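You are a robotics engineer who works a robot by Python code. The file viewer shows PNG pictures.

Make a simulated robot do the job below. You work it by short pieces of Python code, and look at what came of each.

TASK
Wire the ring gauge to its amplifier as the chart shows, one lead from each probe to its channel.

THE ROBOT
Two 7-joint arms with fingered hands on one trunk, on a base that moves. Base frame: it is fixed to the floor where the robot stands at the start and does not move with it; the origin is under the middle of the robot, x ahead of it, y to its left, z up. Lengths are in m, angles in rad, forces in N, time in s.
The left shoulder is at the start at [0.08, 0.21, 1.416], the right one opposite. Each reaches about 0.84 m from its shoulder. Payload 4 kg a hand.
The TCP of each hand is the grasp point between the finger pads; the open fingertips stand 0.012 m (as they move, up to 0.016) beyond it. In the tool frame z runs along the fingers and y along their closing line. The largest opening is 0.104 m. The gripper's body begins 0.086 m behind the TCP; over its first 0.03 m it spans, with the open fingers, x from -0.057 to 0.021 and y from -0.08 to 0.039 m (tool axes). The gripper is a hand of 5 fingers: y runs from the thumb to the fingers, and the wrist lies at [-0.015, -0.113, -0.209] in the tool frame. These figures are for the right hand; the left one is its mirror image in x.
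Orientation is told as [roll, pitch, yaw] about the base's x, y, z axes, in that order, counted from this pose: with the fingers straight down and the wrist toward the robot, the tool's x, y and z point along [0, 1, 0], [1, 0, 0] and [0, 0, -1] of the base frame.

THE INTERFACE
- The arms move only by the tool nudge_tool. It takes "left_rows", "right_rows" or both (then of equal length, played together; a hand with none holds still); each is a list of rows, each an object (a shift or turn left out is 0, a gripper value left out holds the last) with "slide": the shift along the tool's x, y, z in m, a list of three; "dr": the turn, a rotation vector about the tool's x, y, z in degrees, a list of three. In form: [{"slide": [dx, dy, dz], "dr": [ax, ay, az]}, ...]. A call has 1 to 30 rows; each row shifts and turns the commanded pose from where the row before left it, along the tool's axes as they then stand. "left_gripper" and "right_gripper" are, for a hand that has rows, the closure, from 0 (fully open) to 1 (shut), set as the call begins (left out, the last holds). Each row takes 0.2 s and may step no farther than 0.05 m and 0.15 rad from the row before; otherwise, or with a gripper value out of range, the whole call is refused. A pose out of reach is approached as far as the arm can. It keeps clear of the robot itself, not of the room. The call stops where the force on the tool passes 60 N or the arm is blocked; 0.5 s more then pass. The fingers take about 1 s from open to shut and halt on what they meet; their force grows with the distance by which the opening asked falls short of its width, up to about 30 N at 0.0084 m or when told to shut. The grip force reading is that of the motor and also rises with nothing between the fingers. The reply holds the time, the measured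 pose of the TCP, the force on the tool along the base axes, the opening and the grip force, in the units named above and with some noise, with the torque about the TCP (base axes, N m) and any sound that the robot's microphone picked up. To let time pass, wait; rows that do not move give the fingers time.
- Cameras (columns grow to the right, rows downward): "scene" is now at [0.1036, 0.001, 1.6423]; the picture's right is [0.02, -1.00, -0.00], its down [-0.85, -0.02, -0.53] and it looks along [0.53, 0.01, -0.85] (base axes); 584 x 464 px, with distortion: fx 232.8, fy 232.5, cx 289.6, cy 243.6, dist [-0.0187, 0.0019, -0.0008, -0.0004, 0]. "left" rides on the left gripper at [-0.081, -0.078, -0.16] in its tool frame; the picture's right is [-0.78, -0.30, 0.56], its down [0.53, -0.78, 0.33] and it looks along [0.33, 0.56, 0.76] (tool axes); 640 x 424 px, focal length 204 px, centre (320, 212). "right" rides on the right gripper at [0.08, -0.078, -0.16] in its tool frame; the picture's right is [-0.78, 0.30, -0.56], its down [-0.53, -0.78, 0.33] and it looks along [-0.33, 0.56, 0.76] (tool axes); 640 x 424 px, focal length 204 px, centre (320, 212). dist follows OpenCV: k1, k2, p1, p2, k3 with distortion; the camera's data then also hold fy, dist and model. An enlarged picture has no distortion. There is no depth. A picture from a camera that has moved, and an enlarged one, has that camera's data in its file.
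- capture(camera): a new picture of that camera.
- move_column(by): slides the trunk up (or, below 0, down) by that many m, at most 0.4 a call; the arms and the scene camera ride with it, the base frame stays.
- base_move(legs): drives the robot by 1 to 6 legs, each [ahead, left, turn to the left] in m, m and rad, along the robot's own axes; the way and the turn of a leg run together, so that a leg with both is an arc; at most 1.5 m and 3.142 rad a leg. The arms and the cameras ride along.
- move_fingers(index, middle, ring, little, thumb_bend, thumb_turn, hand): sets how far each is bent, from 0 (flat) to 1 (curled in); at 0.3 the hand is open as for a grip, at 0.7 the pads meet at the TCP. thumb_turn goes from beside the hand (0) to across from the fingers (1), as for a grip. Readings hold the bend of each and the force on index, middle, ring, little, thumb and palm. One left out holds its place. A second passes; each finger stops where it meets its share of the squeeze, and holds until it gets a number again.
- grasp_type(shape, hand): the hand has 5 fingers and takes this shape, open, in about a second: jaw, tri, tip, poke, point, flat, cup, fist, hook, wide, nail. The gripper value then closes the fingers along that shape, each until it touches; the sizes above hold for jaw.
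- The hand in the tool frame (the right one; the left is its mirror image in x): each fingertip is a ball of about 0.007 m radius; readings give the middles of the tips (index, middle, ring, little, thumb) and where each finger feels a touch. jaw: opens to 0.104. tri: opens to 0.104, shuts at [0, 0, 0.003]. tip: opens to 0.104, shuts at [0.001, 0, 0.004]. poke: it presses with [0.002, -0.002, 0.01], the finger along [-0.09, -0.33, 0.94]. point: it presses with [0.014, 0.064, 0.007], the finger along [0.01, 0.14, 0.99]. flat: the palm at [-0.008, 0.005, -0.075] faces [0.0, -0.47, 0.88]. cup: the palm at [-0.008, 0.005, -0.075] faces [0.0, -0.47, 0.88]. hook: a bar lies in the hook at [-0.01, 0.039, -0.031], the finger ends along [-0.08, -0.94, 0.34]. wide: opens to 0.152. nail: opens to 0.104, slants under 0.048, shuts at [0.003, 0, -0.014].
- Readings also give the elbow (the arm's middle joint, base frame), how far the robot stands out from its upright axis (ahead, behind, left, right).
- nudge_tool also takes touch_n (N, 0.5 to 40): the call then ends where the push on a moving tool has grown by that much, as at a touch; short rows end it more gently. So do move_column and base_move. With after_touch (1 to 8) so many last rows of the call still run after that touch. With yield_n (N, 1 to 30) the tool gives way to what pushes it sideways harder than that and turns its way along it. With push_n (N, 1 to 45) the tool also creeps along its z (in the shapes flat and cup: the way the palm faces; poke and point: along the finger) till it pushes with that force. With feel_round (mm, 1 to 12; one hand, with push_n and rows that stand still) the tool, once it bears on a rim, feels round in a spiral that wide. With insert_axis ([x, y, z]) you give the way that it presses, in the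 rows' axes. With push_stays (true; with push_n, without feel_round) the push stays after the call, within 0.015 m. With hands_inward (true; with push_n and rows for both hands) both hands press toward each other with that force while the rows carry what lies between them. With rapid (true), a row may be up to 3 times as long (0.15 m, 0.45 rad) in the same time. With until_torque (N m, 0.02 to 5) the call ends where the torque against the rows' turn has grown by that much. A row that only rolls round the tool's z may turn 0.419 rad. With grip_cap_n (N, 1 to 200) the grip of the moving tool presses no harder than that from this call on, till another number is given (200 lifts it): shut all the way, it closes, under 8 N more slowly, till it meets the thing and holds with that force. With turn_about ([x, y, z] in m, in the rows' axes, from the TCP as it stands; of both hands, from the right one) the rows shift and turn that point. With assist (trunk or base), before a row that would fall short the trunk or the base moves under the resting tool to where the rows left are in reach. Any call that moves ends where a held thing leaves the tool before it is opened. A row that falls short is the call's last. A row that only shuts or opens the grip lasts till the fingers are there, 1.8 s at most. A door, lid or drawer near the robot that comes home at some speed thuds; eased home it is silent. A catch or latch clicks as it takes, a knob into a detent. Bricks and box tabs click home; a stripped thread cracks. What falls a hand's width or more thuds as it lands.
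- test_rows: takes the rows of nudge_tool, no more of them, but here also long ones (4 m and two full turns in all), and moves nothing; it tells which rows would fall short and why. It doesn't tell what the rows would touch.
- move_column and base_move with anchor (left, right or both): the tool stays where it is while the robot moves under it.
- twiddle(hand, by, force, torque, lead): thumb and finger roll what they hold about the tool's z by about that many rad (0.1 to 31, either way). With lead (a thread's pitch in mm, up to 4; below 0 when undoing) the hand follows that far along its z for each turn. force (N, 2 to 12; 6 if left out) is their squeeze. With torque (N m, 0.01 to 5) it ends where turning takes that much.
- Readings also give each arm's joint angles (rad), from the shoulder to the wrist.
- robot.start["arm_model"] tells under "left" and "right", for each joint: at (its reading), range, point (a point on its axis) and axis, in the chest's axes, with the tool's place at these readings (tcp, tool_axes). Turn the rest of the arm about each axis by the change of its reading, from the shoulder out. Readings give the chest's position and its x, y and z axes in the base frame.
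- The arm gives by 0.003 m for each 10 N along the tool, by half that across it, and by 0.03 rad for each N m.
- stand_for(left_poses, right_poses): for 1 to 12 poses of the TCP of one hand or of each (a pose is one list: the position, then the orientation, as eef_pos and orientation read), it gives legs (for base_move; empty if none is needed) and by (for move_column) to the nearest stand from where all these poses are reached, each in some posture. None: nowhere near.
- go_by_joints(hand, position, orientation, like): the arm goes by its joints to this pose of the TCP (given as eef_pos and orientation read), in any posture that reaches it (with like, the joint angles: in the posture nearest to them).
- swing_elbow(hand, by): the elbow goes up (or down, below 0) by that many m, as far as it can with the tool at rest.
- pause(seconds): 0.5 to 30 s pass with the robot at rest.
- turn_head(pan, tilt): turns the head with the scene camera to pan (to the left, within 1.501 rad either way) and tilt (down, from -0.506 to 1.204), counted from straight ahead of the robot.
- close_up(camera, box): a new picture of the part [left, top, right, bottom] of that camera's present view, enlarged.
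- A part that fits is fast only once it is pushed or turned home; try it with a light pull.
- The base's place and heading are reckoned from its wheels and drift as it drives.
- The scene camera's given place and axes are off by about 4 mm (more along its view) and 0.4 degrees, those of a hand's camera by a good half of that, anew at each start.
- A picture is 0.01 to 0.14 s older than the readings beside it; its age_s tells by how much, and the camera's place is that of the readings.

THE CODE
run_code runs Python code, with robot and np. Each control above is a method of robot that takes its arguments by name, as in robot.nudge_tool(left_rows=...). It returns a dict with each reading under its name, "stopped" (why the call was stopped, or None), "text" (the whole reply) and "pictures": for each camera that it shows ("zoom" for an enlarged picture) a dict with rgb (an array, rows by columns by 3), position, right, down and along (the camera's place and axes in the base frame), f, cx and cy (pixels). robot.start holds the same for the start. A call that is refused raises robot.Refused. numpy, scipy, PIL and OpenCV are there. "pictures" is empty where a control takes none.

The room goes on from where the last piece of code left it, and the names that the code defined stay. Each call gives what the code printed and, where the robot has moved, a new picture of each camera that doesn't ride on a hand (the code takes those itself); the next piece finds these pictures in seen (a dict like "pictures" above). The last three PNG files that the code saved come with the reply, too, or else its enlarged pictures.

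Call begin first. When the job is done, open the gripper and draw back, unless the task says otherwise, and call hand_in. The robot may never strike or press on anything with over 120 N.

Request:
begin()

```text
The code runs in /workdir/runs/start0.
clock: 0.0
left_eef_pos: [0.5194, 0.1651, 1.1686]
left_orientation: [0.001, 0.003, -0.001]
left_contact_force: [-1.3, -0.2, -0.7]
left_moment: [-0.01, 0.0, -0.02]
left_finger_gap: 0.104
left_gripper_force: 0.1
left_shape: jaw
left_bend: [0.3, 0.3, 0.3, 0.3, 0.3, 0.97]
left_finger forces: [0.0, 0.1, 0.0, 0.0, 0.0, 0.0]
left_fingertips: [[-0.0055, 0.0578, 0.0025], [0.0118, 0.0586, 0.0042], [0.0279, 0.0602, 0.0001], [0.0425, 0.0567, -0.019], [-0.0004, -0.0589, 0.0019]]
left_joint angles: [-0.054, 0.522, -0.044, 1.862, -0.038, -1.74, 0.08]
left_elbow: [0.2129, 0.2029, 1.1458]
right_eef_pos: [0.4408, -0.2179, 1.1811]
right_orientation: [0.002, 0.002, 0.0]
right_contact_force: [-0.3, -0.1, 0.2]
right_moment: [0.01, 0.0, -0.02]
right_finger_gap: 0.1034
right_gripper_force: 0.0
right_shape: jaw
right_bend: [0.3, 0.3, 0.3, 0.3, 0.3, 0.97]
right_finger forces: [0.0, 0.1, 0.0, 0.0, 0.1, 0.0]
right_fingertips: [[0.0059, 0.0578, 0.0035], [-0.0107, 0.0592, 0.0037], [-0.0276, 0.0585, -0.0003], [-0.0427, 0.057, -0.0196], [-0.0004, -0.0592, 0.0019]]
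right_joint angles: [0.962, 0.654, -1.04, 2.166, 0.459, -1.78, 0.44]
right_elbow: [0.1689, -0.3631, 1.1737]
trunk travel left (down, up): [-0.791, 0.049]
robot x, y, heading: [0.0006, -0.0023, -0.001]
stands out: [0.595, 0.27, 0.277, 0.434]
chest position: [0.0032, -0.0006, 1.4166]
chest axes: [[1.0, 0.0, -0.0023], [0.0, 1.0, 0.0004], [0.0023, -0.0004, 1.0]]
head pan, tilt: [0.024, 1.007]
at 0 s; pictures: scene
```

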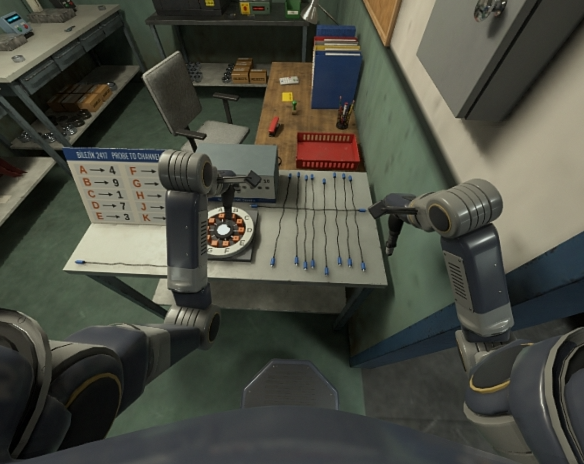

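```python
import json, cv2
from PIL import Image
print(robot.start.keys())
print(json.dumps(robot.start['arm_model'],default=str))
def save(p,name):
    Image.fromarray(p['rgb']).save(name)
r=robot.close_up(camera='scene',box=[50,130,200,245]); save(r['pictures']['zoom'],'a.png')
print({k:v for k,v in r['pictures']['zoom'].items() if k!='rgb'}, r['pictures']['zoom']['rgb'].shape)
r=robot.close_up(camera='scene',box=[180,140,330,280]); save(r['pictures']['zoom'],'b.png')
r=robot.close_up(camera='scene',box=[250,160,400,290]); save(r['pictures']['zoom'],'c.png')
print(r['text'])
```

```text
dict_keys(['stopped', 'text', 'clock', 'left_eef_pos', 'left_orientation', 'left_contact_force', 'left_moment', 'left_finger_gap', 'left_gripper_force', 'left_shape', 'left_bend', 'left_finger forces', 'left_fingertips', 'left_joint angles', 'left_elbow', 'right_eef_pos', 'right_orientation', 'right_contact_force', 'right_moment', 'right_finger_gap', 'right_gripper_force', 'right_shape', 'right_bend', 'right_finger forces', 'right_fingertips', 'right_joint angles', 'right_elbow', 'trunk travel left (down, up)', 'robot x, y, heading', 'stands out', 'chest position', 'chest axes', 'head pan, tilt', 'pictures', 'arm_model'])
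{"left": {"at": [-0.05498, 0.52203, -0.04381, 1.86296, -0.0391, -1.74027, 0.08081], "range": [[-1.8675, 1.8675], [-1.15192, 2.16421], [-2.56563, 2.56563], [0.03491, 2.56563], [-2.86234, 2.86234], [-2.00713, 2.00713], [-3.00197, 3.00197]], "point": [[0.0766, 0.2107, 0.0702], [0.0767, 0.2106, 0.0002], [0.1217, 0.2081, -0.0777], [0.2095, 0.2041, -0.2695], [0.2603, 0.1976, -0.1859], [0.3991, 0.1814, -0.0373], [0.4415, 0.1814, -0.093]], "axis": [[-0.0023, 0.0004, 1.0], [-0.0549, -0.9985, 0.0003], [-0.5, 0.0277, 0.8656], [-0.0927, -0.9955, -0.0216], [-0.6805, 0.0792, -0.7284], [-0.0642, -0.9968, -0.0483], [-0.6047, 0.0004, 0.7965]], "slides": [false, false, false, false, false, false, false], "tcp": [0.5133, 0.1663, -0.2461], "tool_axes": [[0.0, 1.0, -0.0005], [1.0, 0.0, 0.0036], [0.0036, -0.0005, -1.0]]}, "right": {"at": [0.96185, 0.65485, -1.04109, 2.1656, 0.45902, -1.78058, 0.44], "range": [[-1.8675, 1.8675], [-1.15192, 2.16421], [-2.56563, 2.56563], [0.03491, 2.56563], [-2.86234, 2.86234], [-2.00713, 2.00713], [-3.00197, 3.00197]], "point": [[0.0766, -0.2093, 0.0704], [0.0767, -0.2094, 0.0004], [0.1083, -0.2544, -0.0709], [0.1631, -0.3627, -0.2435], [0.2024, -0.3162, -0.1666], [0.3206, -0.2312, -0.0237], [0.3629, -0.2312, -0.0794]], "axis": [[0.0023, -0.0004, -1.0], [-0.8203, -0.5719, -0.0016], [0.3502, -0.4999, -0.7921], [-0.0243, -0.8502, 0.5259], [0.5794, 0.4167, 0.7005], [0.3392, -0.9047, 0.2576], [0.6042, -0.0004, -0.7968]], "slides": [false, false, false, false, false, false, false], "tcp": [0.4347, -0.2163, -0.2326], "tool_axes": [[0.0002, 1.0, -0.0003], [1.0, -0.0002, 0.003], [0.003, -0.0003, -1.0]]}}
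{'position': array([1.0360e-01, 1.0000e-03, 1.6423e+00]), 'right': array([ 2.460e-02, -9.997e-01, -5.000e-04]), 'down': array([-0.8465, -0.0205, -0.532 ]), 'along': array([ 0.5318,  0.0135, -0.8467]), 'f': 879.5, 'cx': 923.2, 'cy': 446.6, 'age_s': 0.031} (462, 584, 3)
3.53 times; it has an f, cx and cy of its own
at 0 s; pictures: a.png, b.png, c.png
```

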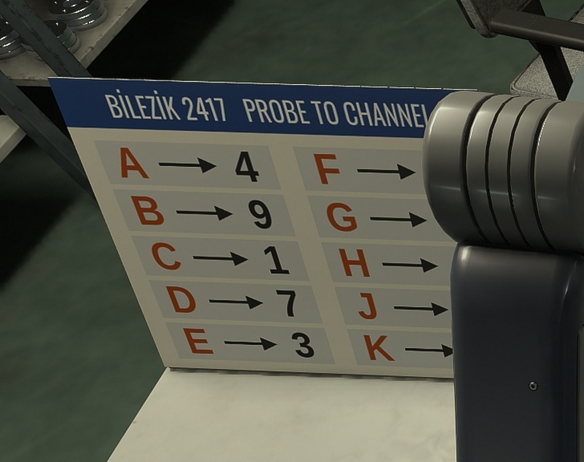

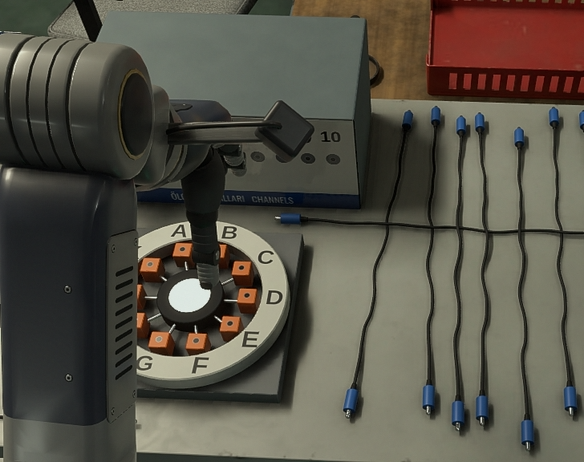

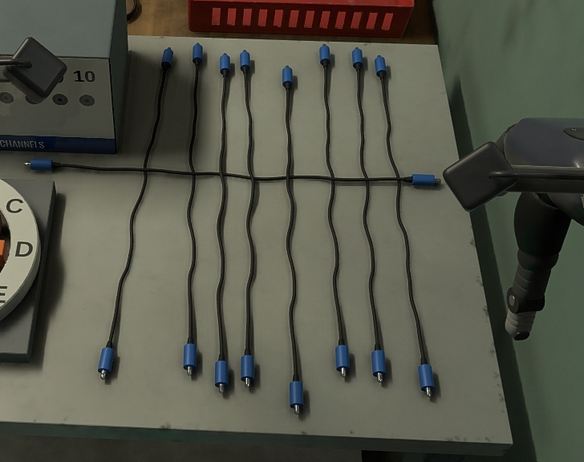

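```python
from scipy.spatial.transform import Rotation as Rot
import time
np.set_printoptions(precision=4,suppress=True,linewidth=160)
R0=np.array([[0,1,0],[1,0,0],[0,0,-1.]]).T
def o2R(o): return Rot.from_euler('xyz',o).as_matrix()@R0
def R2o(R): return Rot.from_matrix(R@R0.T).as_euler('xyz')
S=dict(robot.start)
def upd(r):
    global S
    for k,v in r.items():
        if k not in('pictures',): S[k]=v
    return r
def cap(cam,name=None):
    r=robot.capture(camera=cam); p=r['pictures'][cam]
    if name: save(p,name)
    return p
def zoom(cam,box,name=None):
    r=robot.close_up(camera=cam,box=[int(b) for b in box]); p=r['pictures']['zoom']
    if name: save(p,name)
    return p
pl=cap('left','a.png'); pr=cap('right','b.png')
print({k:v for k,v in pl.items() if k!='rgb'})
print({k:v for k,v in robot.start['pictures']['scene'].items() if k!='rgb'})
print(robot.capture(camera='left').keys())
import os; print(os.listdir('.'))
```

```text
{'position': array([0.4395, 0.0853, 1.3282]), 'right': array([-0.2964, -0.7761, -0.5566]), 'down': array([-0.7763,  0.5353, -0.333 ]), 'along': array([ 0.5564,  0.3333, -0.7612]), 'f': 203.9, 'cx': 320.0, 'cy': 212.0, 'age_s': 0.021}
{'position': array([0.1036, 0.001 , 1.6423]), 'right': array([ 0.0246, -0.9997, -0.0005]), 'down': array([-0.8465, -0.0205, -0.532 ]), 'along': array([ 0.5318,  0.0135, -0.8467]), 'f': 232.8, 'cx': 289.6, 'cy': 243.6, 'fy': 232.5, 'dist': array([-0.0187,  0.0019, -0.0008, -0.0004,  0.    ]), 'model': 'radial', 'age_s': 0.031}
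dict_keys(['stopped', 'text', 'taken', 'pictures'])
['now.json', '.link', '.new', 'a.png', '.mark', 'c.png', '.shown', 'printed.txt', 'pics', 'b.png']
at 0 s; pictures: a.png, b.png
```

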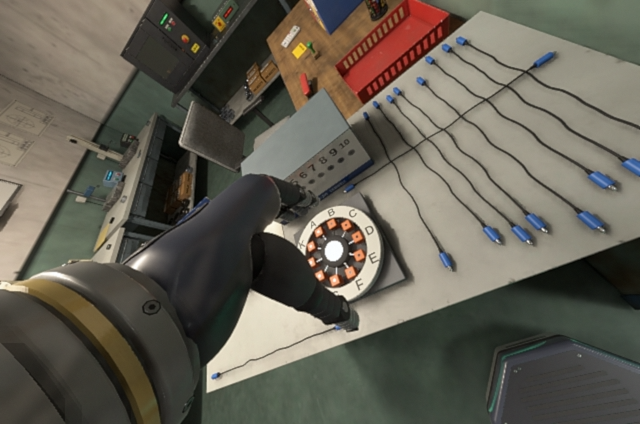

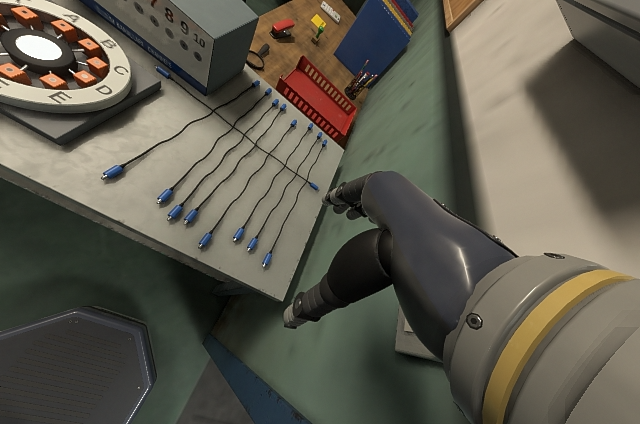

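```python
def ray(p,uv):
    u,v=uv
    if 'dist' in p:
        K=np.array([[p['f'],0,p['cx']],[0,p.get('fy',p['f']),p['cy']],[0,0,1]])
        x,y=cv2.undistortPoints(np.array([[[u,v]]],float),K,np.array(p['dist'],float))[0,0]
    else:
        x=(u-p['cx'])/p['f']; y=(v-p['cy'])/p['f']
    d=x*p['right']+y*p['down']+p['along']
    return np.array(p['position']),d/np.linalg.norm(d)
def proj(p,X):
    d=np.array(X)-p['position']; z=d@p['along']; x=d@p['right']/z; y=d@p['down']/z
    if 'dist' in p:
        k1,k2,p1,p2,k3=p['dist']; r2=x*x+y*y; s=1+k1*r2+k2*r2*r2
        x,y=x*s+2*p1*x*y+p2*(r2+2*x*x), y*s+p1*(r2+2*y*y)+2*p2*x*y
    return np.array([p['cx']+p['f']*x,p['cy']+p.get('fy',p['f'])*y])
def tri(*obs):
    A=np.zeros((3,3));b=np.zeros(3)
    for p,uv in obs:
        o,d=ray(p,uv); M=np.eye(3)-np.outer(d,d); A+=M; b+=M@o
    X=np.linalg.solve(A,b)
    res=[np.linalg.norm(np.cross(X-ray(p,uv)[0],ray(p,uv)[1])) for p,uv in obs]
    return X,np.array(res)
def onz(p,uv,z):
    o,d=ray(p,uv); return o+d*(z-o[2])/d[2]
def onplane(p,uv,P,n):
    o,d=ray(p,uv); return o+d*((np.array(P)-o)@n)/(d@n)
ps=robot.start['pictures']['scene']
print(tri((ps,(273,262)),(pl,(446,261)),(pr,(113,173))))
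print(tri((ps,(326,270)),(pl,(591,220)),(pr,(205,240))))
print('ring centre',tri((ps,(223,229)),(pl,(333,249)),(pr,(38,48))))
print('far plug',tri((ps,(350,178)),(pl,(461,41)),(pr,(324,143))))
print('corner', tri((ps,(387,285)),(pr,(281,299))))
```

```text
(array([0.5152, 0.0767, 0.8533]), array([0.0019, 0.0018, 0.0014]))
(array([ 0.4809, -0.1238,  0.8622]), array([0.0005, 0.001 , 0.0005]))
ring centre (array([0.6398, 0.2807, 0.8882]), array([0.0005, 0.003 , 0.0029]))
far plug (array([ 0.976 , -0.2653,  0.8631]), array([0.0038, 0.0013, 0.0026]))
corner (array([ 0.4493, -0.3588,  0.8081]), array([0.0033, 0.0033]))
at 0 s; pictures: none, as the robot has not moved
```

```python
def pose(h): return np.array(S[h+'_eef_pos']),o2R(S[h+'_orientation'])
def mkrows(p0,Ra,p1,Rb,step=0.04,astep=0.12,n=None):
    rv=Rot.from_matrix(Ra.T@Rb).as_rotvec(); d=np.array(p1)-p0
    if n is None: n=int(max(1,np.ceil(np.linalg.norm(d)/step-1e-9),np.ceil(np.linalg.norm(rv)/astep-1e-9)))
    rows=[];R=Ra.copy()
    for i in range(n):
        rows.append({'slide':[float(x) for x in R.T@d/n],'dr':[float(x) for x in np.degrees(rv/n)]})
        R=R@Rot.from_rotvec(rv/n).as_matrix()
    return rows
def brief(h):
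    return f"{h} p={np.array(S[h+'_eef_pos'])} o={np.array(S[h+'_orientation'])} F={S[h+'_contact_force']} M={S[h+'_moment']} gap={S[h+'_finger_gap']} gf={S[h+'_gripper_force']} ff={S[h+'_finger forces']} t={S['clock']}"
def nudge(h,rows,grip=None,**kw):
    a={h+'_rows':rows}
    if grip is not None: a[h+'_gripper']=grip
    r=upd(robot.nudge_tool(**a,**kw))
    if r['stopped']: print('STOPPED:',r['stopped'])
    return r
def goto(h,p=None,R=None,step=0.04,astep=0.12,grip=None,quiet=False,**kw):
    p0,Ra=pose(h)
    if p is None: p=p0
    if R is None: R=Ra
    R=np.array(R)
    if R.shape==(3,): R=o2R(R)
    rows=mkrows(p0,Ra,p,R,step,astep)
    for i in range(0,len(rows),30):
        r=nudge(h,rows[i:i+30],grip,**kw)
        if r['stopped']: break
    if not quiet: print(brief(h))
    return r
def test(h,p,R):
    p0,Ra=pose(h); R=np.array(R)
    if R.shape==(3,): R=o2R(R)
    rows=mkrows(p0,Ra,p,R)
    if len(rows)>30: rows=mkrows(p0,Ra,p,R,n=30)
    return robot.test_rows(**{h+'_rows':rows})['text']
print(test('left',[0.33,0.50,1.15],[0,0,0.6]))
r=goto('left',[0.33,0.50,1.15],[0,0,0.6])
print(r['text'])
print(r['pictures'].keys())
```

```text
every row is in reach
left fingertips at the last pose, as now bent (base frame): [[0.379, 0.528, 1.146], [0.37, 0.543, 1.145], [0.362, 0.558, 1.149], [0.351, 0.568, 1.168], [0.279, 0.467, 1.147]]
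left p=[0.328  0.5011 1.1486] o=[-0.004 -0.003  0.601] F=[-0.1, -0.4, 0.1] M=[0.02, -0.02, 0.02] gap=0.104 gf=0.1 ff=[0.0, 0.1, 0.0, 0.0, 0.0, 0.1] t=3.2
clock: 3.2
left_eef_pos: [0.328, 0.5011, 1.1486]
left_orientation: [-0.004, -0.003, 0.601]
left_contact_force: [-0.1, -0.4, 0.1]
left_moment: [0.02, -0.02, 0.02]
left_finger_gap: 0.104
left_gripper_force: 0.1
left_shape: jaw
left_bend: [0.3, 0.3, 0.3, 0.3, 0.3, 0.97]
left_finger forces: [0.0, 0.1, 0.0, 0.0, 0.0, 0.1]
left_fingertips: [[-0.0055, 0.0578, 0.0025], [0.0118, 0.0586, 0.0042], [0.0279, 0.0602, 0.0001], [0.0425, 0.0567, -0.019], [-0.0004, -0.0589, 0.0019]]
left_joint angles: [0.653, 0.387, 0.443, 2.021, 0.145, -1.798, -0.436]
left_elbow: [0.163, 0.2599, 1.1333]
right_eef_pos: [0.4392, -0.2158, 1.1828]
right_orientation: [0.002, 0.002, 0.0]
right_contact_force: [0.7, 0.2, 0.1]
right_moment: [0.02, -0.01, 0.0]
right_finger_gap: 0.1034
right_gripper_force: 0.0
right_shape: jaw
right_bend: [0.3, 0.3, 0.3, 0.3, 0.3, 0.97]
right_finger forces: [0.1, 0.0, 0.0, 0.0, 0.0, 0.0]
right_fingertips: [[0.0059, 0.0578, 0.0035], [-0.0107, 0.0592, 0.0037], [-0.0276, 0.0585, -0.0003], [-0.0427, 0.057, -0.0196], [-0.0004, -0.0592, 0.0019]]
right_joint angles: [0.96, 0.656, -1.04, 2.162, 0.461, -1.78, 0.44]
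right_elbow: [0.1691, -0.3636, 1.1738]
left joints allow a turn about the tool's z of: [3.491, -3.84]
trunk travel left (down, up): [-0.791, 0.049]
robot x, y, heading: [0.0006, -0.0023, -0.001]
stands out: [0.516, 0.27, 0.579, 0.433]
chest position: [0.0028, -0.0002, 1.4171]
chest axes: [[1.0, 0.0, -0.0018], [0.0, 1.0, -0.0003], [0.0018, 0.0003, 1.0]]
head pan, tilt: [0.024, 1.007]
dict_keys([])
at 3 s; pictures: scene
```

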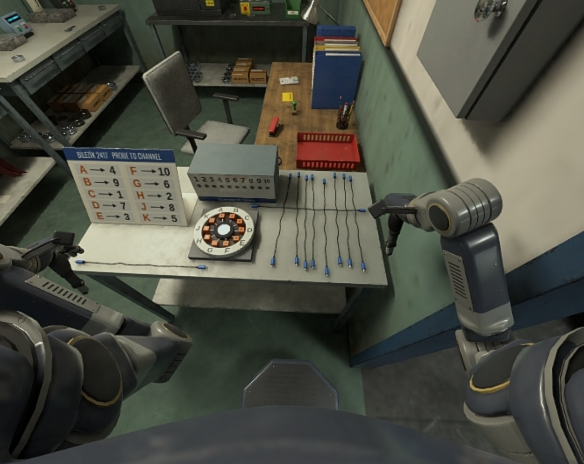

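```python
z1=zoom('scene',[60,135,190,238],'a.png')
z2=zoom('scene',[183,138,283,218],'b.png')
z3=zoom('scene',[175,198,272,275],'c.png')
```

```text
at 3 s; pictures: a.png, b.png, c.png
```

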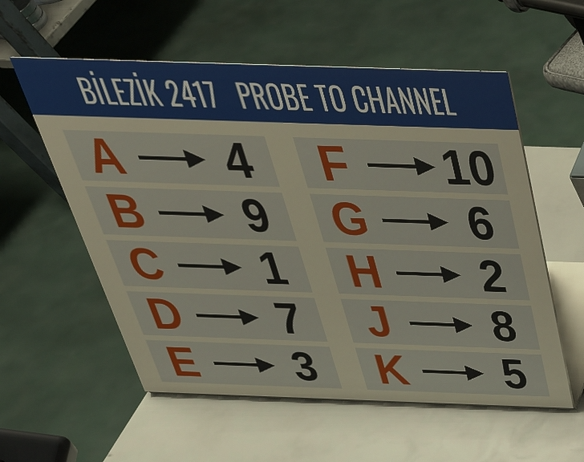

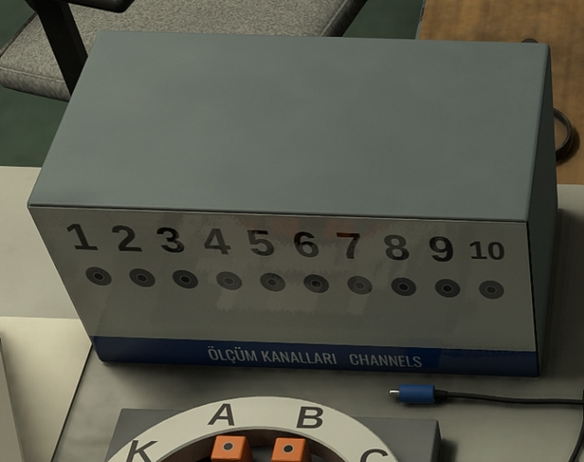

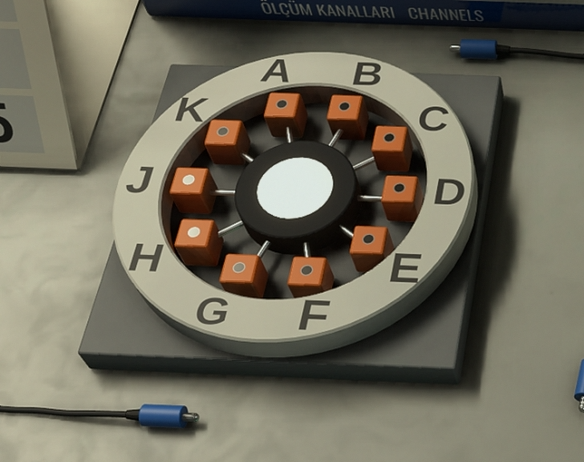

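```python
CH=dict(A=4,B=9,C=1,D=7,E=3,F=10,G=6,H=2,J=8,K=5)
def still(n=1): return [{'slide':[0,0,0]}]*n
r=goto('right',[0.42,-0.02,1.2],[0,0,0])
ims=[]
for sh in ['tri','tip','nail']:
    upd(robot.grasp_type(shape=sh,hand='right'))
    print(sh,'open',S['right_fingertips'],S['right_bend'])
    for g in [0.7,0.87]:
        nudge('right',still(3),grip=g)
        print(sh,g,S['right_finger_gap'],S['right_fingertips'],S['right_bend'])
    a=zoom('right',[240,130,460,330])['rgb']
    pl=cap('left'); uv=proj(pl,np.array(S['right_eef_pos'])+[0,0,0.05])
    b=cap('scene')
    uv=proj(b,np.array(S['right_eef_pos'])+[-0.03,0,0.06])
    b=zoom('scene',[uv[0]-60,uv[1]-50,uv[0]+60,uv[1]+50])['rgb']
    ims.append((a,b))
def tile(imgs,name,cols=2):
    h=max(i.shape[0] for i in imgs); w=max(i.shape[1] for i in imgs)
    rows=(len(imgs)+cols-1)//cols
    T=np.zeros((h*rows,w*cols,3),np.uint8)
    for k,i in enumerate(imgs): T[k//cols*h:k//cols*h+i.shape[0],k%cols*w:k%cols*w+i.shape[1]]=i
    Image.fromarray(T).save(name)
for n,i in zip('abc',ims): tile(i,n+'.png')
```

```text
STOPPED: stopped in row 3 (right hand): the arm was blocked; the commanded pose is now the measured one
right p=[ 0.4216 -0.1818  1.1809] o=[ 0.003  0.007 -0.023] F=[0.8, -0.4, 0.3] M=[0.01, -0.02, 0.01] gap=0.1038 gf=0.0 ff=[0.0, 0.0, 0.0, 0.0, 0.0, 0.0] t=5.0
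tri open [[0.0082, 0.058, 0.0039], [-0.0084, 0.0584, 0.0042], [-0.025, -0.0064, -0.053], [-0.0358, -0.009, -0.0548], [-0.0004, -0.0592, 0.0019]] [0.31, 0.3, 0.94, 0.92, 0.3, 0.97]
tri 0.7 0.0312 [[0.0078, 0.0233, 0.0039], [-0.0086, 0.0231, 0.0043], [-0.0251, -0.0065, -0.0553], [-0.0361, -0.0091, -0.0617], [0.0003, -0.024, 0.0027]] [0.58, 0.58, 0.95, 0.97, 0.59, 1.0]
tri 0.87 0.0153 [[0.0089, 0.0134, 0.004], [-0.0095, 0.0142, 0.0039], [-0.0251, -0.0065, -0.0553], [-0.0358, -0.0084, -0.0619], [-0.0002, -0.0137, 0.0018]] [0.66, 0.65, 0.95, 0.96, 0.64, 1.0]
tip open [[0.0006, 0.0563, 0.0037], [-0.009, -0.0054, -0.0427], [-0.0251, -0.0065, -0.0553], [-0.0358, -0.0084, -0.0619], [0.0004, -0.0593, 0.0023]] [0.31, 0.91, 0.95, 0.96, 0.33, 0.97]
tip 0.7 0.0307 [[0.0002, 0.0233, 0.0036], [-0.0087, -0.0039, -0.0468], [-0.0251, -0.0065, -0.0553], [-0.0375, -0.0079, -0.062], [-0.0004, -0.0232, 0.0028]] [0.57, 0.93, 0.95, 0.96, 0.58, 1.0]
tip 0.87 0.012 [[0.0011, 0.0141, 0.0036], [-0.0087, -0.0039, -0.0468], [-0.0251, -0.0065, -0.0553], [-0.0358, -0.0073, -0.0618], [-0.0003, -0.0151, 0.0029]] [0.64, 0.93, 0.95, 0.96, 0.65, 1.0]
nail open [[-0.0004, 0.0544, 0.0033], [-0.0087, -0.0039, -0.0468], [-0.0251, -0.0065, -0.0553], [-0.0358, -0.0073, -0.0618], [0.0003, -0.059, 0.002]] [0.32, 0.93, 0.95, 0.96, 0.34, 0.98]
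nail 0.7 0.0315 [[0.0019, 0.0235, -0.0142], [-0.0087, -0.0039, -0.0468], [-0.0251, -0.0065, -0.0553], [-0.0358, -0.0073, -0.0618], [0.0018, -0.0244, -0.0155]] [0.7, 0.93, 0.95, 0.96, 0.5, 1.0]
nail 0.87 0.0144 [[0.0025, 0.0142, -0.0141], [-0.0087, -0.0039, -0.0468], [-0.0251, -0.0065, -0.0553], [-0.0358, -0.0073, -0.0618], [0.002, -0.0151, -0.0149]] [0.73, 0.93, 0.95, 0.96, 0.5, 1.0]
at 20 s; hardest press of base, trunk or arm so far: 37 N; pictures: scene, a.png, b.png, c.png
```

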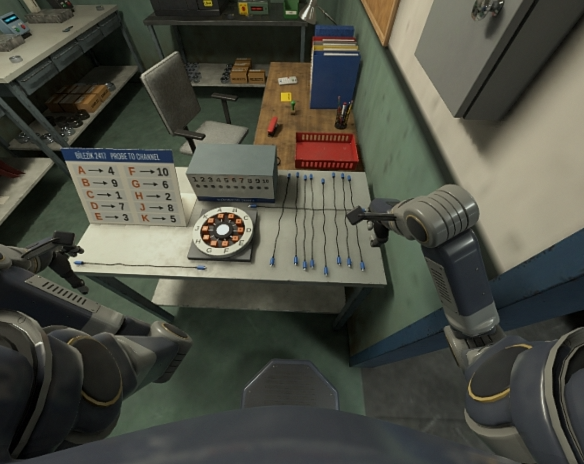

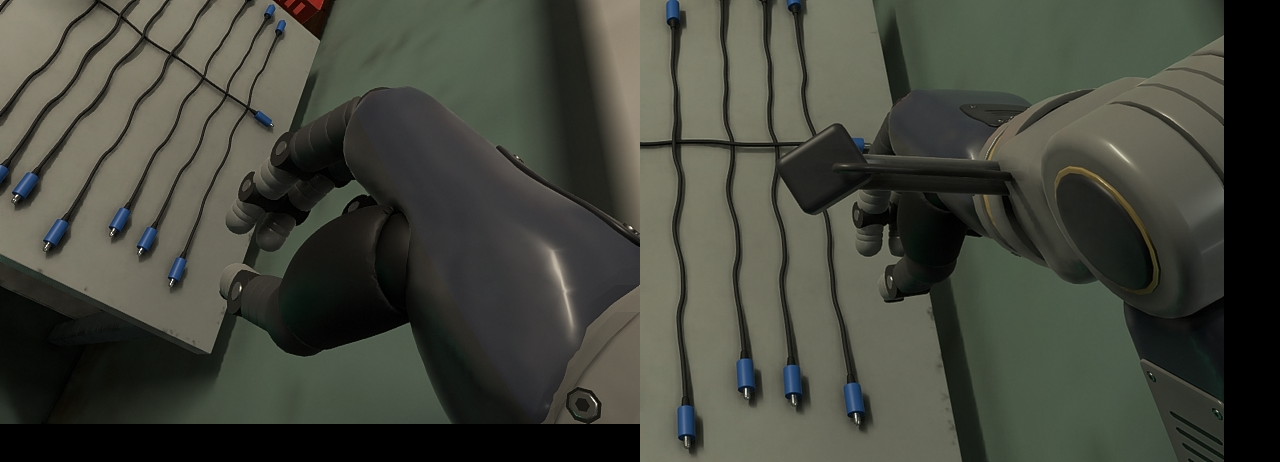

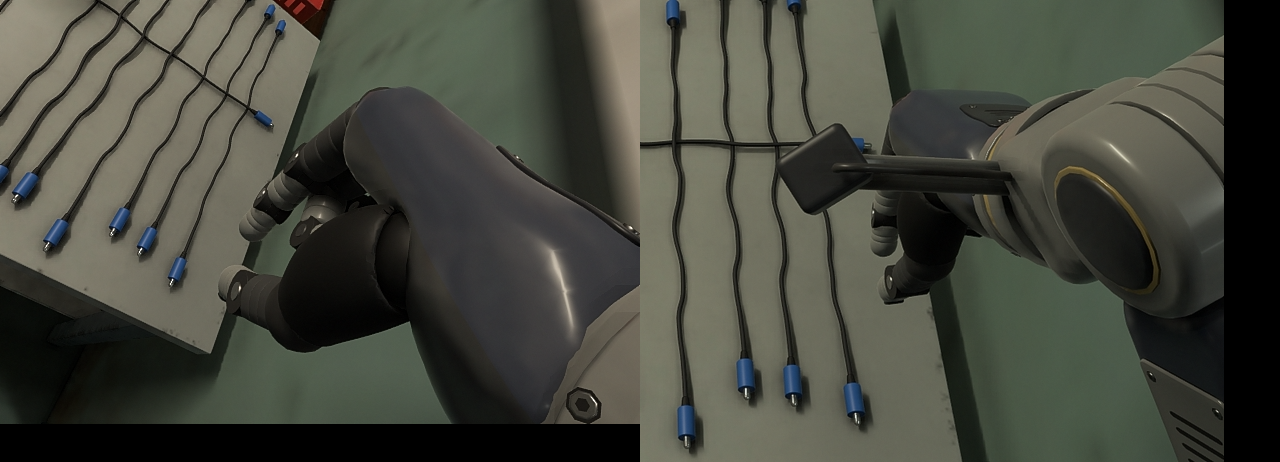

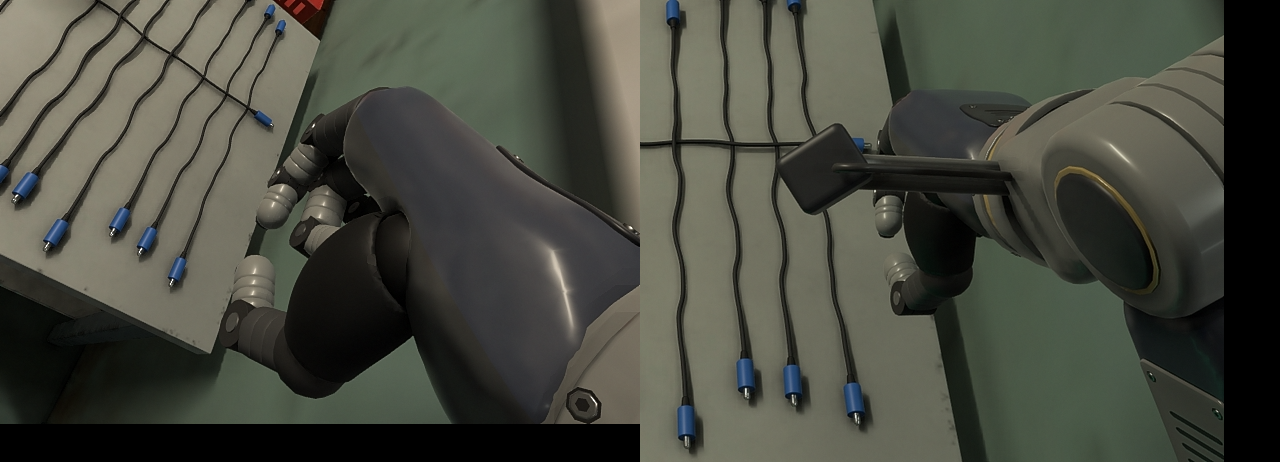

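```python
print(S['right_elbow'],S['stands out'],S['right_joint angles'])
r=upd(robot.turn_head(pan=-1.2,tilt=0.9))
print(r['pictures'].keys())
pw=cap('scene')
print({k:v for k,v in pw.items() if k!='rgb'})
```

```text
[0.1771, -0.3537, 1.1709] [0.481, 0.27, 0.58, 0.417] [0.848, 0.637, -1.079, 2.224, 0.37, -1.859, 0.572]
dict_keys([])
{'position': array([ 0.0597, -0.0712,  1.6503]), 'right': array([-0.9344, -0.3562,  0.0018]), 'down': array([-0.2803,  0.7321, -0.6208]), 'along': array([ 0.2198, -0.5806, -0.784 ]), 'f': 232.8, 'cx': 289.6, 'cy': 243.6, 'fy': 232.5, 'dist': array([-0.0187,  0.0019, -0.0008, -0.0004,  0.    ]), 'model': 'radial', 'age_s': 0.035}
at 21 s; hardest press of base, trunk or arm so far: 37 N; pictures: scene
```

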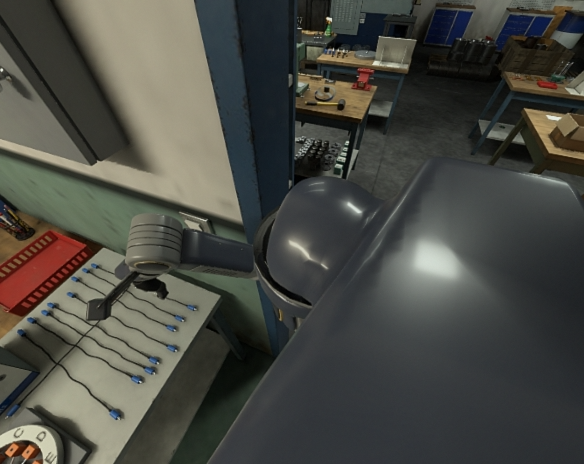

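```python
for uv in [(352,362),(366,366),(350,350)]: print(uv,onz(ps,uv,0))
for uv in [(272,352),(283,352),(262,352),(240,350)]: print(uv,onz(pw,uv,0))
# bearing of vertical edges
for uv in [(190,10),(225,10),(297,10),(243,225),(262,215),(293,170)]:
    o,d=ray(pw,uv); print(uv,o[:2],d[:2]/np.linalg.norm(d[:2]), 'x at y=-0.40:',o[0]+d[0]*(-0.40-o[1])/d[1], 'x at -0.45',o[0]+d[0]*(-0.45-o[1])/d[1])
for uv in [(560,230),(584,245),(584,275),(400,325),(420,340)]:
    o,d=ray(ps,uv); print(uv,o[:2],d[:2]/np.linalg.norm(d[:2]), 'x at y=-0.40:',o[0]+d[0]*(-0.40-o[1])/d[1])
print('table corners',[onz(ps,uv,0.85) for uv in [(387,283),(366,171),(64,268)]])
upd(robot.turn_head(pan=1.2,tilt=0.9)); pw2=cap('scene','a.png')
upd(robot.turn_head(pan=0.3,tilt=1.2));
```

```text
(352, 362) [ 0.2562 -0.3906  0.    ]
(366, 366) [ 0.235  -0.4764  0.    ]
(350, 350) [ 0.3266 -0.3856  0.    ]
(272, 352) [ 0.3043 -0.3943  0.    ]
(283, 352) [ 0.2362 -0.4203  0.    ]
(262, 352) [ 0.3661 -0.3706  0.    ]
(240, 350) [ 0.5082 -0.3293  0.    ]
(190, 10) [ 0.0597 -0.0712] [ 0.6139 -0.7894] x at y=-0.40: 0.3154188294524035 x at -0.45 0.35430551276329214
(225, 10) [ 0.0597 -0.0712] [ 0.531  -0.8474] x at y=-0.40: 0.2657233306743163 x at -0.45 0.29705291258951033
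(297, 10) [ 0.0597 -0.0712] [ 0.3344 -0.9424] x at y=-0.40: 0.17637197557847878 x at -0.45 0.19411406432216474
(243, 225) [ 0.0597 -0.0712] [ 0.6031 -0.7976] x at y=-0.40: 0.3083142513580591 x at -0.45 0.34612055478842085
(262, 215) [ 0.0597 -0.0712] [ 0.5023 -0.8647] x at y=-0.40: 0.2507136341462799 x at -0.45 0.2797607196308115
(293, 170) [ 0.0597 -0.0712] [ 0.3392 -0.9407] x at y=-0.40: 0.1782717294886306 x at -0.45 0.19630271025028367
(560, 230) [0.1036 0.001 ] [ 0.4612 -0.8873] x at y=-0.40: 0.3120386866895517
(584, 245) [0.1036 0.001 ] [ 0.3974 -0.9176] x at y=-0.40: 0.27726754915354146
(584, 275) [0.1036 0.001 ] [ 0.326  -0.9454] x at y=-0.40: 0.2419025840760284
(400, 325) [0.1036 0.001 ] [ 0.4608 -0.8875] x at y=-0.40: 0.31178837717353086
(420, 340) [0.1036 0.001 ] [ 0.3222 -0.9467] x at y=-0.40: 0.2400717789372658
table corners [array([ 0.4399, -0.3456,  0.85  ]), array([ 1.0412, -0.3594,  0.85  ]), array([0.469, 0.874, 0.85 ])]
at 26 s; hardest press of base, trunk or arm so far: 37 N; pictures: scene, a.png
```

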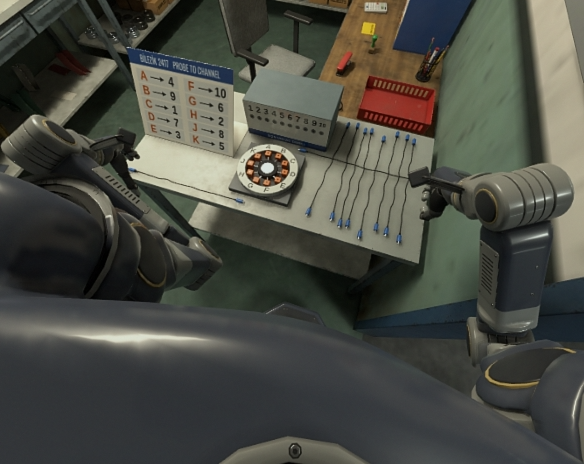

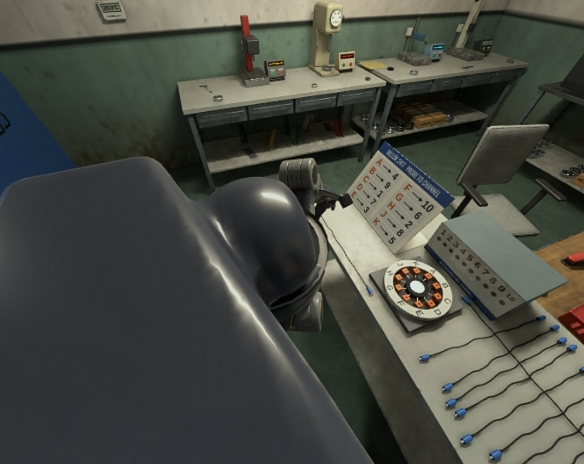

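```python
r=upd(robot.base_move(legs=[[0,0.22,0]]))
print(r['stopped'],S['robot x, y, heading'])
r=upd(robot.base_move(legs=[[0.10,0,0]]))
print(r['stopped'],S['robot x, y, heading'])
upd(robot.turn_head(pan=0,tilt=1.0))
print(brief('left'));print(brief('right'));print(S['stands out'])
```

```text
None [0.0021, 0.2225, -0.003]
None [0.1011, 0.2191, -0.004]
left p=[0.4321 0.7208 1.1475] o=[-0.005 -0.003  0.602] F=[-0.1, -0.1, -0.4] M=[0.02, 0.01, -0.04] gap=0.1039 gf=0.0 ff=[0.1, 0.0, 0.0, 0.0, 0.1, 0.1] t=31.0
right p=[0.5242 0.0378 1.1815] o=[ 0.005  0.006 -0.019] F=[0.6, 0.2, -0.6] M=[-0.01, -0.02, 0.01] gap=0.0144 gf=0.0 ff=[0.1, 0.0, 0.0, 0.0, 0.0, 0.1] t=31.0
[0.481, 0.27, 0.579, 0.417]
at 31 s; hardest press of base, trunk or arm so far: 37 N; pictures: scene
```

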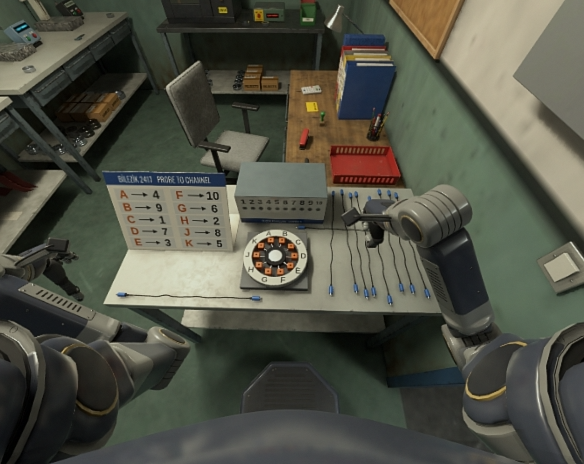

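```python
AM=robot.start['arm_model']
def chest(): return np.array(S['chest position']),np.array(S['chest axes']).T
def fk(h,q,ch=None):
    m=AM[h]; R=np.eye(3); t=np.zeros(3); pts=[]; axs=[]
    for i in range(7):
        p=np.array(m['point'][i]); a=np.array(m['axis'][i]); a=a/np.linalg.norm(a)
        pts.append(R@p+t); axs.append(R@a)
        Ri=Rot.from_rotvec(a*(q[i]-m['at'][i])).as_matrix()
        t=R@(p-Ri@p)+t; R=R@Ri
    tcp=R@np.array(m['tcp'])+t; Rt=R@np.array(m['tool_axes']).T
    cp,cR=ch if ch is not None else chest()
    return cR@tcp+cp,cR@Rt,np.array(pts)@cR.T+cp,np.array(axs)@cR.T
for h in('left','right'):
    p,R,pts,ax=fk(h,S[h+'_joint angles']); print(p,pose(h)[0],R2o(R),S[h+'_orientation'],pts[3],S[h+'_elbow'])
print(S['chest position'],S['chest axes'])
def ik(h,p,R,q0,ch=None,it=150,wc=0.02):
    rg=np.array(AM[h]['range']); q=np.array(q0,float); mid=rg.mean(1); half=(rg[:,1]-rg[:,0])/2
    for k in range(it):
        P,Rt,pts,ax=fk(h,q,ch)
        e=np.r_[p-P,0.3*Rot.from_matrix(R@Rt.T).as_rotvec()]
        J=np.vstack([np.cross(ax,P-pts).T,0.3*ax.T])
        Ji=J.T@np.linalg.inv(J@J.T+1e-4*np.eye(6))
        u=(q-mid)/half
        dq=Ji@e+(np.eye(7)-Ji@J)@(-wc*8*u**5)*(k<it-15)
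        n=np.abs(dq).max()
        if n>0.25: dq*=0.25/n
        q=np.clip(q+dq,rg[:,0]+0.02,rg[:,1]-0.02)
        if n<1e-4: break
    P,Rt,pts,ax=fk(h,q,ch)
    err=np.linalg.norm(np.r_[p-P,0.3*Rot.from_matrix(R@Rt.T).as_rotvec()])
    return q,err,pts
z1=zoom('scene',[230,155,340,243],'a.png'); z2=zoom('scene',[230,218,325,294],'b.png')
zoom('right',[40,0,280,160],'c.png');
```

```text
[0.4286 0.7205 1.1481] [0.4321 0.7208 1.1475] [-0.0046 -0.0038  0.6022] [-0.005, -0.003, 0.602] [0.264  0.4809 1.1304] [0.2622, 0.4802, 1.1326]
[0.5222 0.039  1.1818] [0.5242 0.0378 1.1815] [ 0.0035  0.0055 -0.0181] [0.005, 0.006, -0.019] [ 0.2812 -0.1306  1.1688] [0.2832, -0.1334, 1.173]
[0.1051, 0.2191, 1.4152] [[1.0, -0.0016, -0.002], [0.0016, 1.0, -0.0004], [0.002, 0.0004, 1.0]]
at 31 s; hardest press of base, trunk or arm so far: 37 N; pictures: a.png, b.png, c.png
```

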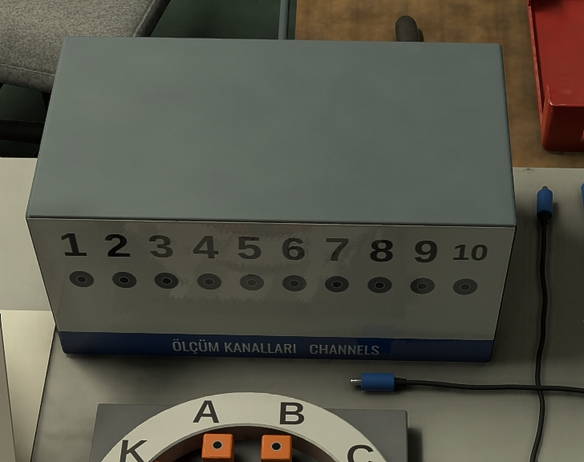

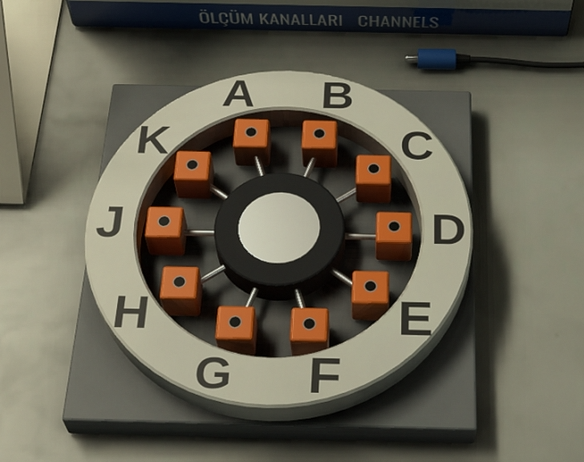

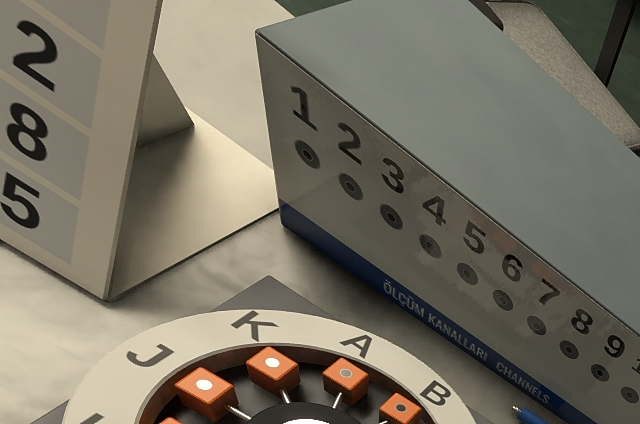

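```python
def zat(cam,X,half=25,name=None,p=None):
    if p is None: p=cap(cam)
    uv=proj(p,X); H,W=p['rgb'].shape[:2]
    hw=half*W/H
    l=np.clip(uv[0]-hw,0,W-2*hw); t=np.clip(uv[1]-half,0,H-2*half)
    return zoom(cam,[round(l),round(t),round(l+2*hw),round(t+2*half)],name)
upd(robot.grasp_type(shape='tip',hand='right')); nudge('right',still(2),grip=0.7)
print(test('right',[0.56,0.0,0.96],[0,0,0]))
r=goto('right',[0.56,0.0,0.96],[0,0,0],step=0.03)
print(S['right_elbow'],S['stands out'])
p1=cap('right','a.png')
q1=zat('right',[0.515,0.0767,0.857],35,'b.png',p1)
q2=zat('right',[0.76,-0.05,0.857],50,'c.png',p1)
```

```text
every row is in reach
right fingertips at the last pose, as now bent (base frame): [[0.582, 0.0, 0.956], [0.556, -0.009, 1.007], [0.553, -0.025, 1.015], [0.552, -0.036, 1.022], [0.536, 0.0, 0.957]]
right p=[ 0.5581 -0.0006  0.9623] o=[-0.004  0.006 -0.002] F=[-0.2, 0.3, 0.0] M=[0.03, 0.01, 0.0] gap=0.0299 gf=0.1 ff=[0.0, 0.0, 0.0, 0.1, 0.1, 0.0] t=36.0
[0.159, -0.0953, 1.1338] [0.505, 0.27, 0.579, 0.378]
at 36 s; hardest press of base, trunk or arm so far: 37 N; pictures: scene, a.png, b.png, c.png
```

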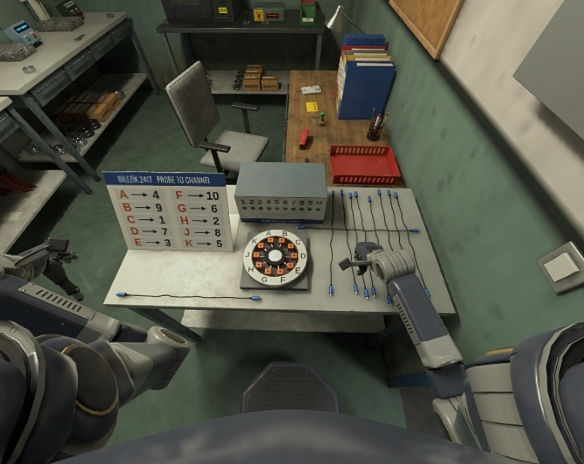

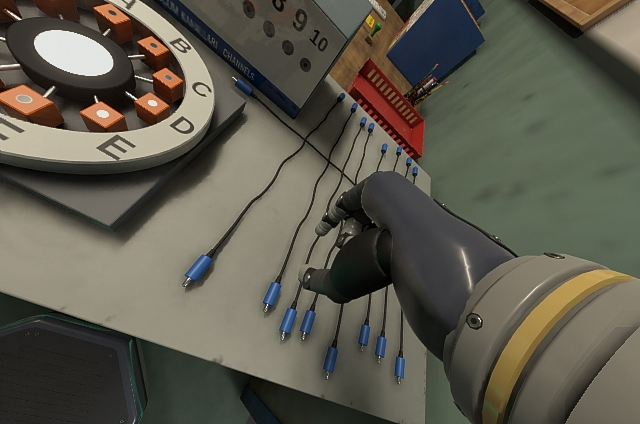

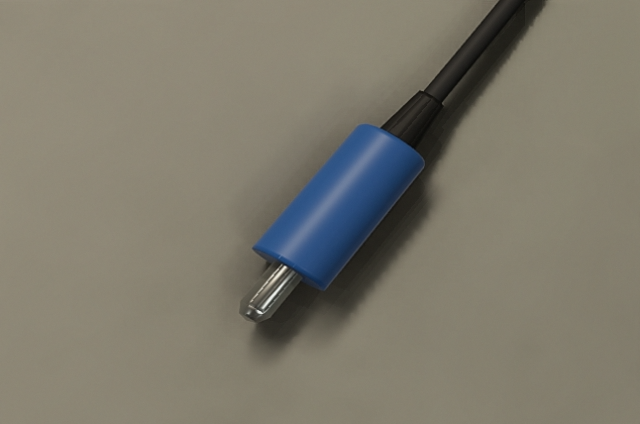

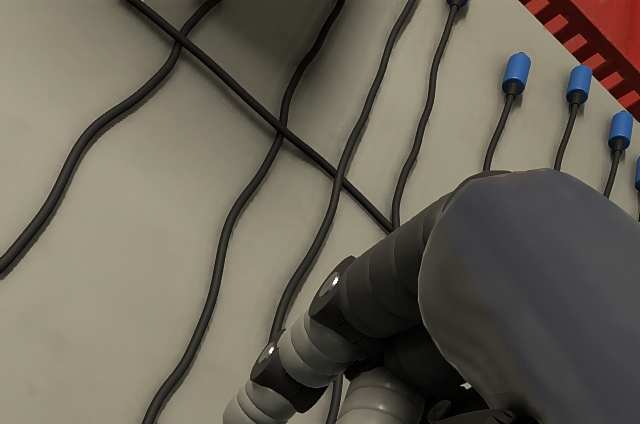

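```python
zc=0.857
tip=onz(q1,(250,317),zc); fr=onz(q1,(292,268),zc); bk=onz(q1,(391,146),zc); sr=onz(q1,(432,98),zc)
print(tip,fr,bk,sr,np.linalg.norm(tip-fr),np.linalg.norm(fr-bk),np.linalg.norm(bk-sr))
print('dia',np.linalg.norm(onz(q1,(253,248),zc)-onz(q1,(327,290),zc)),'pin',np.linalg.norm(onz(q1,(262,286),zc)-onz(q1,(287,301),zc)))
r=goto('right',[0.78,-0.12,0.93],[0,0,0],step=0.03)
p2=cap('right','a.png')
a=zat('right',[0.77,0.02,0.855],40,None,p2); b=zat('right',[0.77,-0.08,0.855],40,None,p2)
tile([a['rgb'],b['rgb']],'b.png')
```

```text
[0.4957 0.0765 0.857 ] [0.505  0.0753 0.857 ] [0.53   0.0729 0.857 ] [0.5409 0.0715 0.857 ] 0.009369198810469959 0.02509431524237111 0.011025188779669761
dia 0.014170242811670838 pin 0.004825808248536256
right p=[ 0.7822 -0.1221  0.9309] o=[ 0.    -0.004  0.   ] F=[0.6, 0.0, -0.2] M=[0.03, 0.0, -0.05] gap=0.0299 gf=0.0 ff=[0.0, 0.1, 0.1, 0.0, 0.0, 0.0] t=38.4
at 38 s; hardest press of base, trunk or arm so far: 37 N; pictures: scene, a.png, b.png
```

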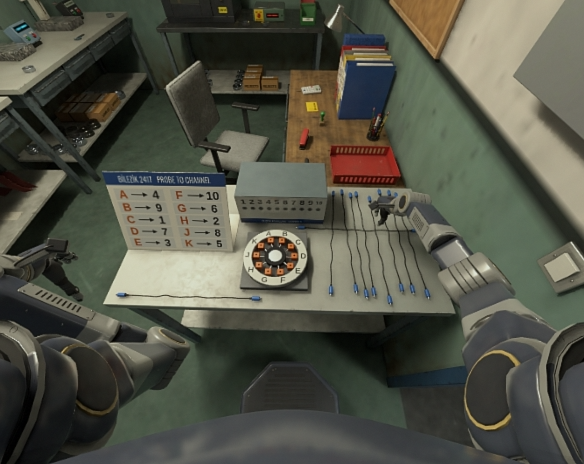

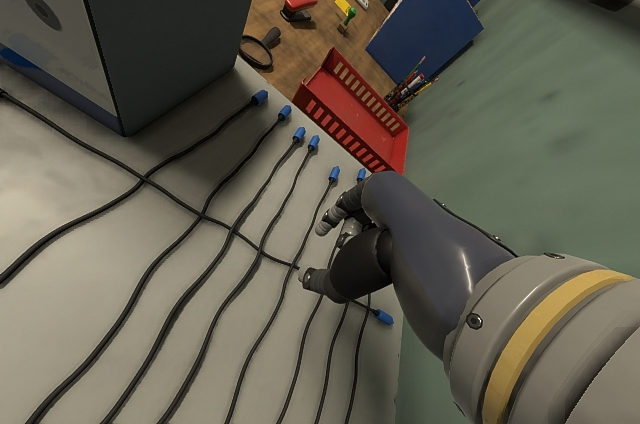

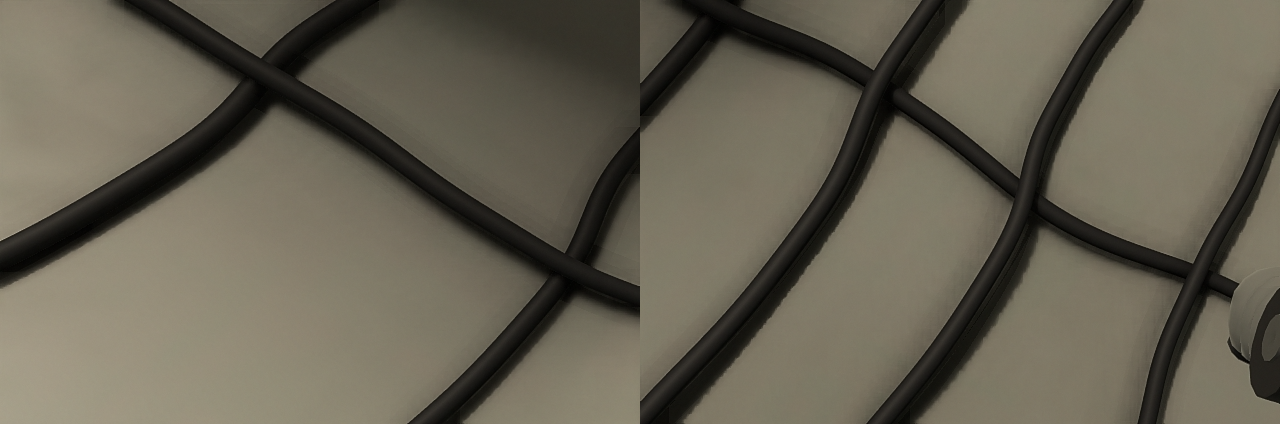

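```python
amp1=[(81,279),(124,280),(166,281),(209,281),(251,282),(294,283),(337,284),(380,285),(422,285),(465,286)]
ring1=dict(A=(251,132),B=(319,133),C=(374,168),D=(394,228),E=(370,288),F=(309,324),G=(235,322),H=(180,284),J=(164,222),K=(192,165))
r=goto('right',[0.78,-0.20,0.96],[0,0,-0.3],step=0.03)
print(S['right_elbow'],S['stands out'])
p3=cap('right','a.png')
a=zat('right',[0.77,-0.17,0.855],40,None,p3); b=zat('right',[0.77,-0.24,0.855],40,None,p3)
tile([a['rgb'],b['rgb']],'b.png')
```

```text
right p=[ 0.7808 -0.1973  0.9597] o=[ 0.002 -0.002 -0.298] F=[-0.5, -0.1, -0.7] M=[0.01, 0.01, 0.0] gap=0.0299 gf=0.0 ff=[0.1, 0.0, 0.0, 0.1, 0.0, 0.0] t=39.9
[0.3751, -0.1519, 1.2482] [0.728, 0.27, 0.579, 0.481]
at 40 s; hardest press of base, trunk or arm so far: 37 N; pictures: scene, a.png, b.png
```

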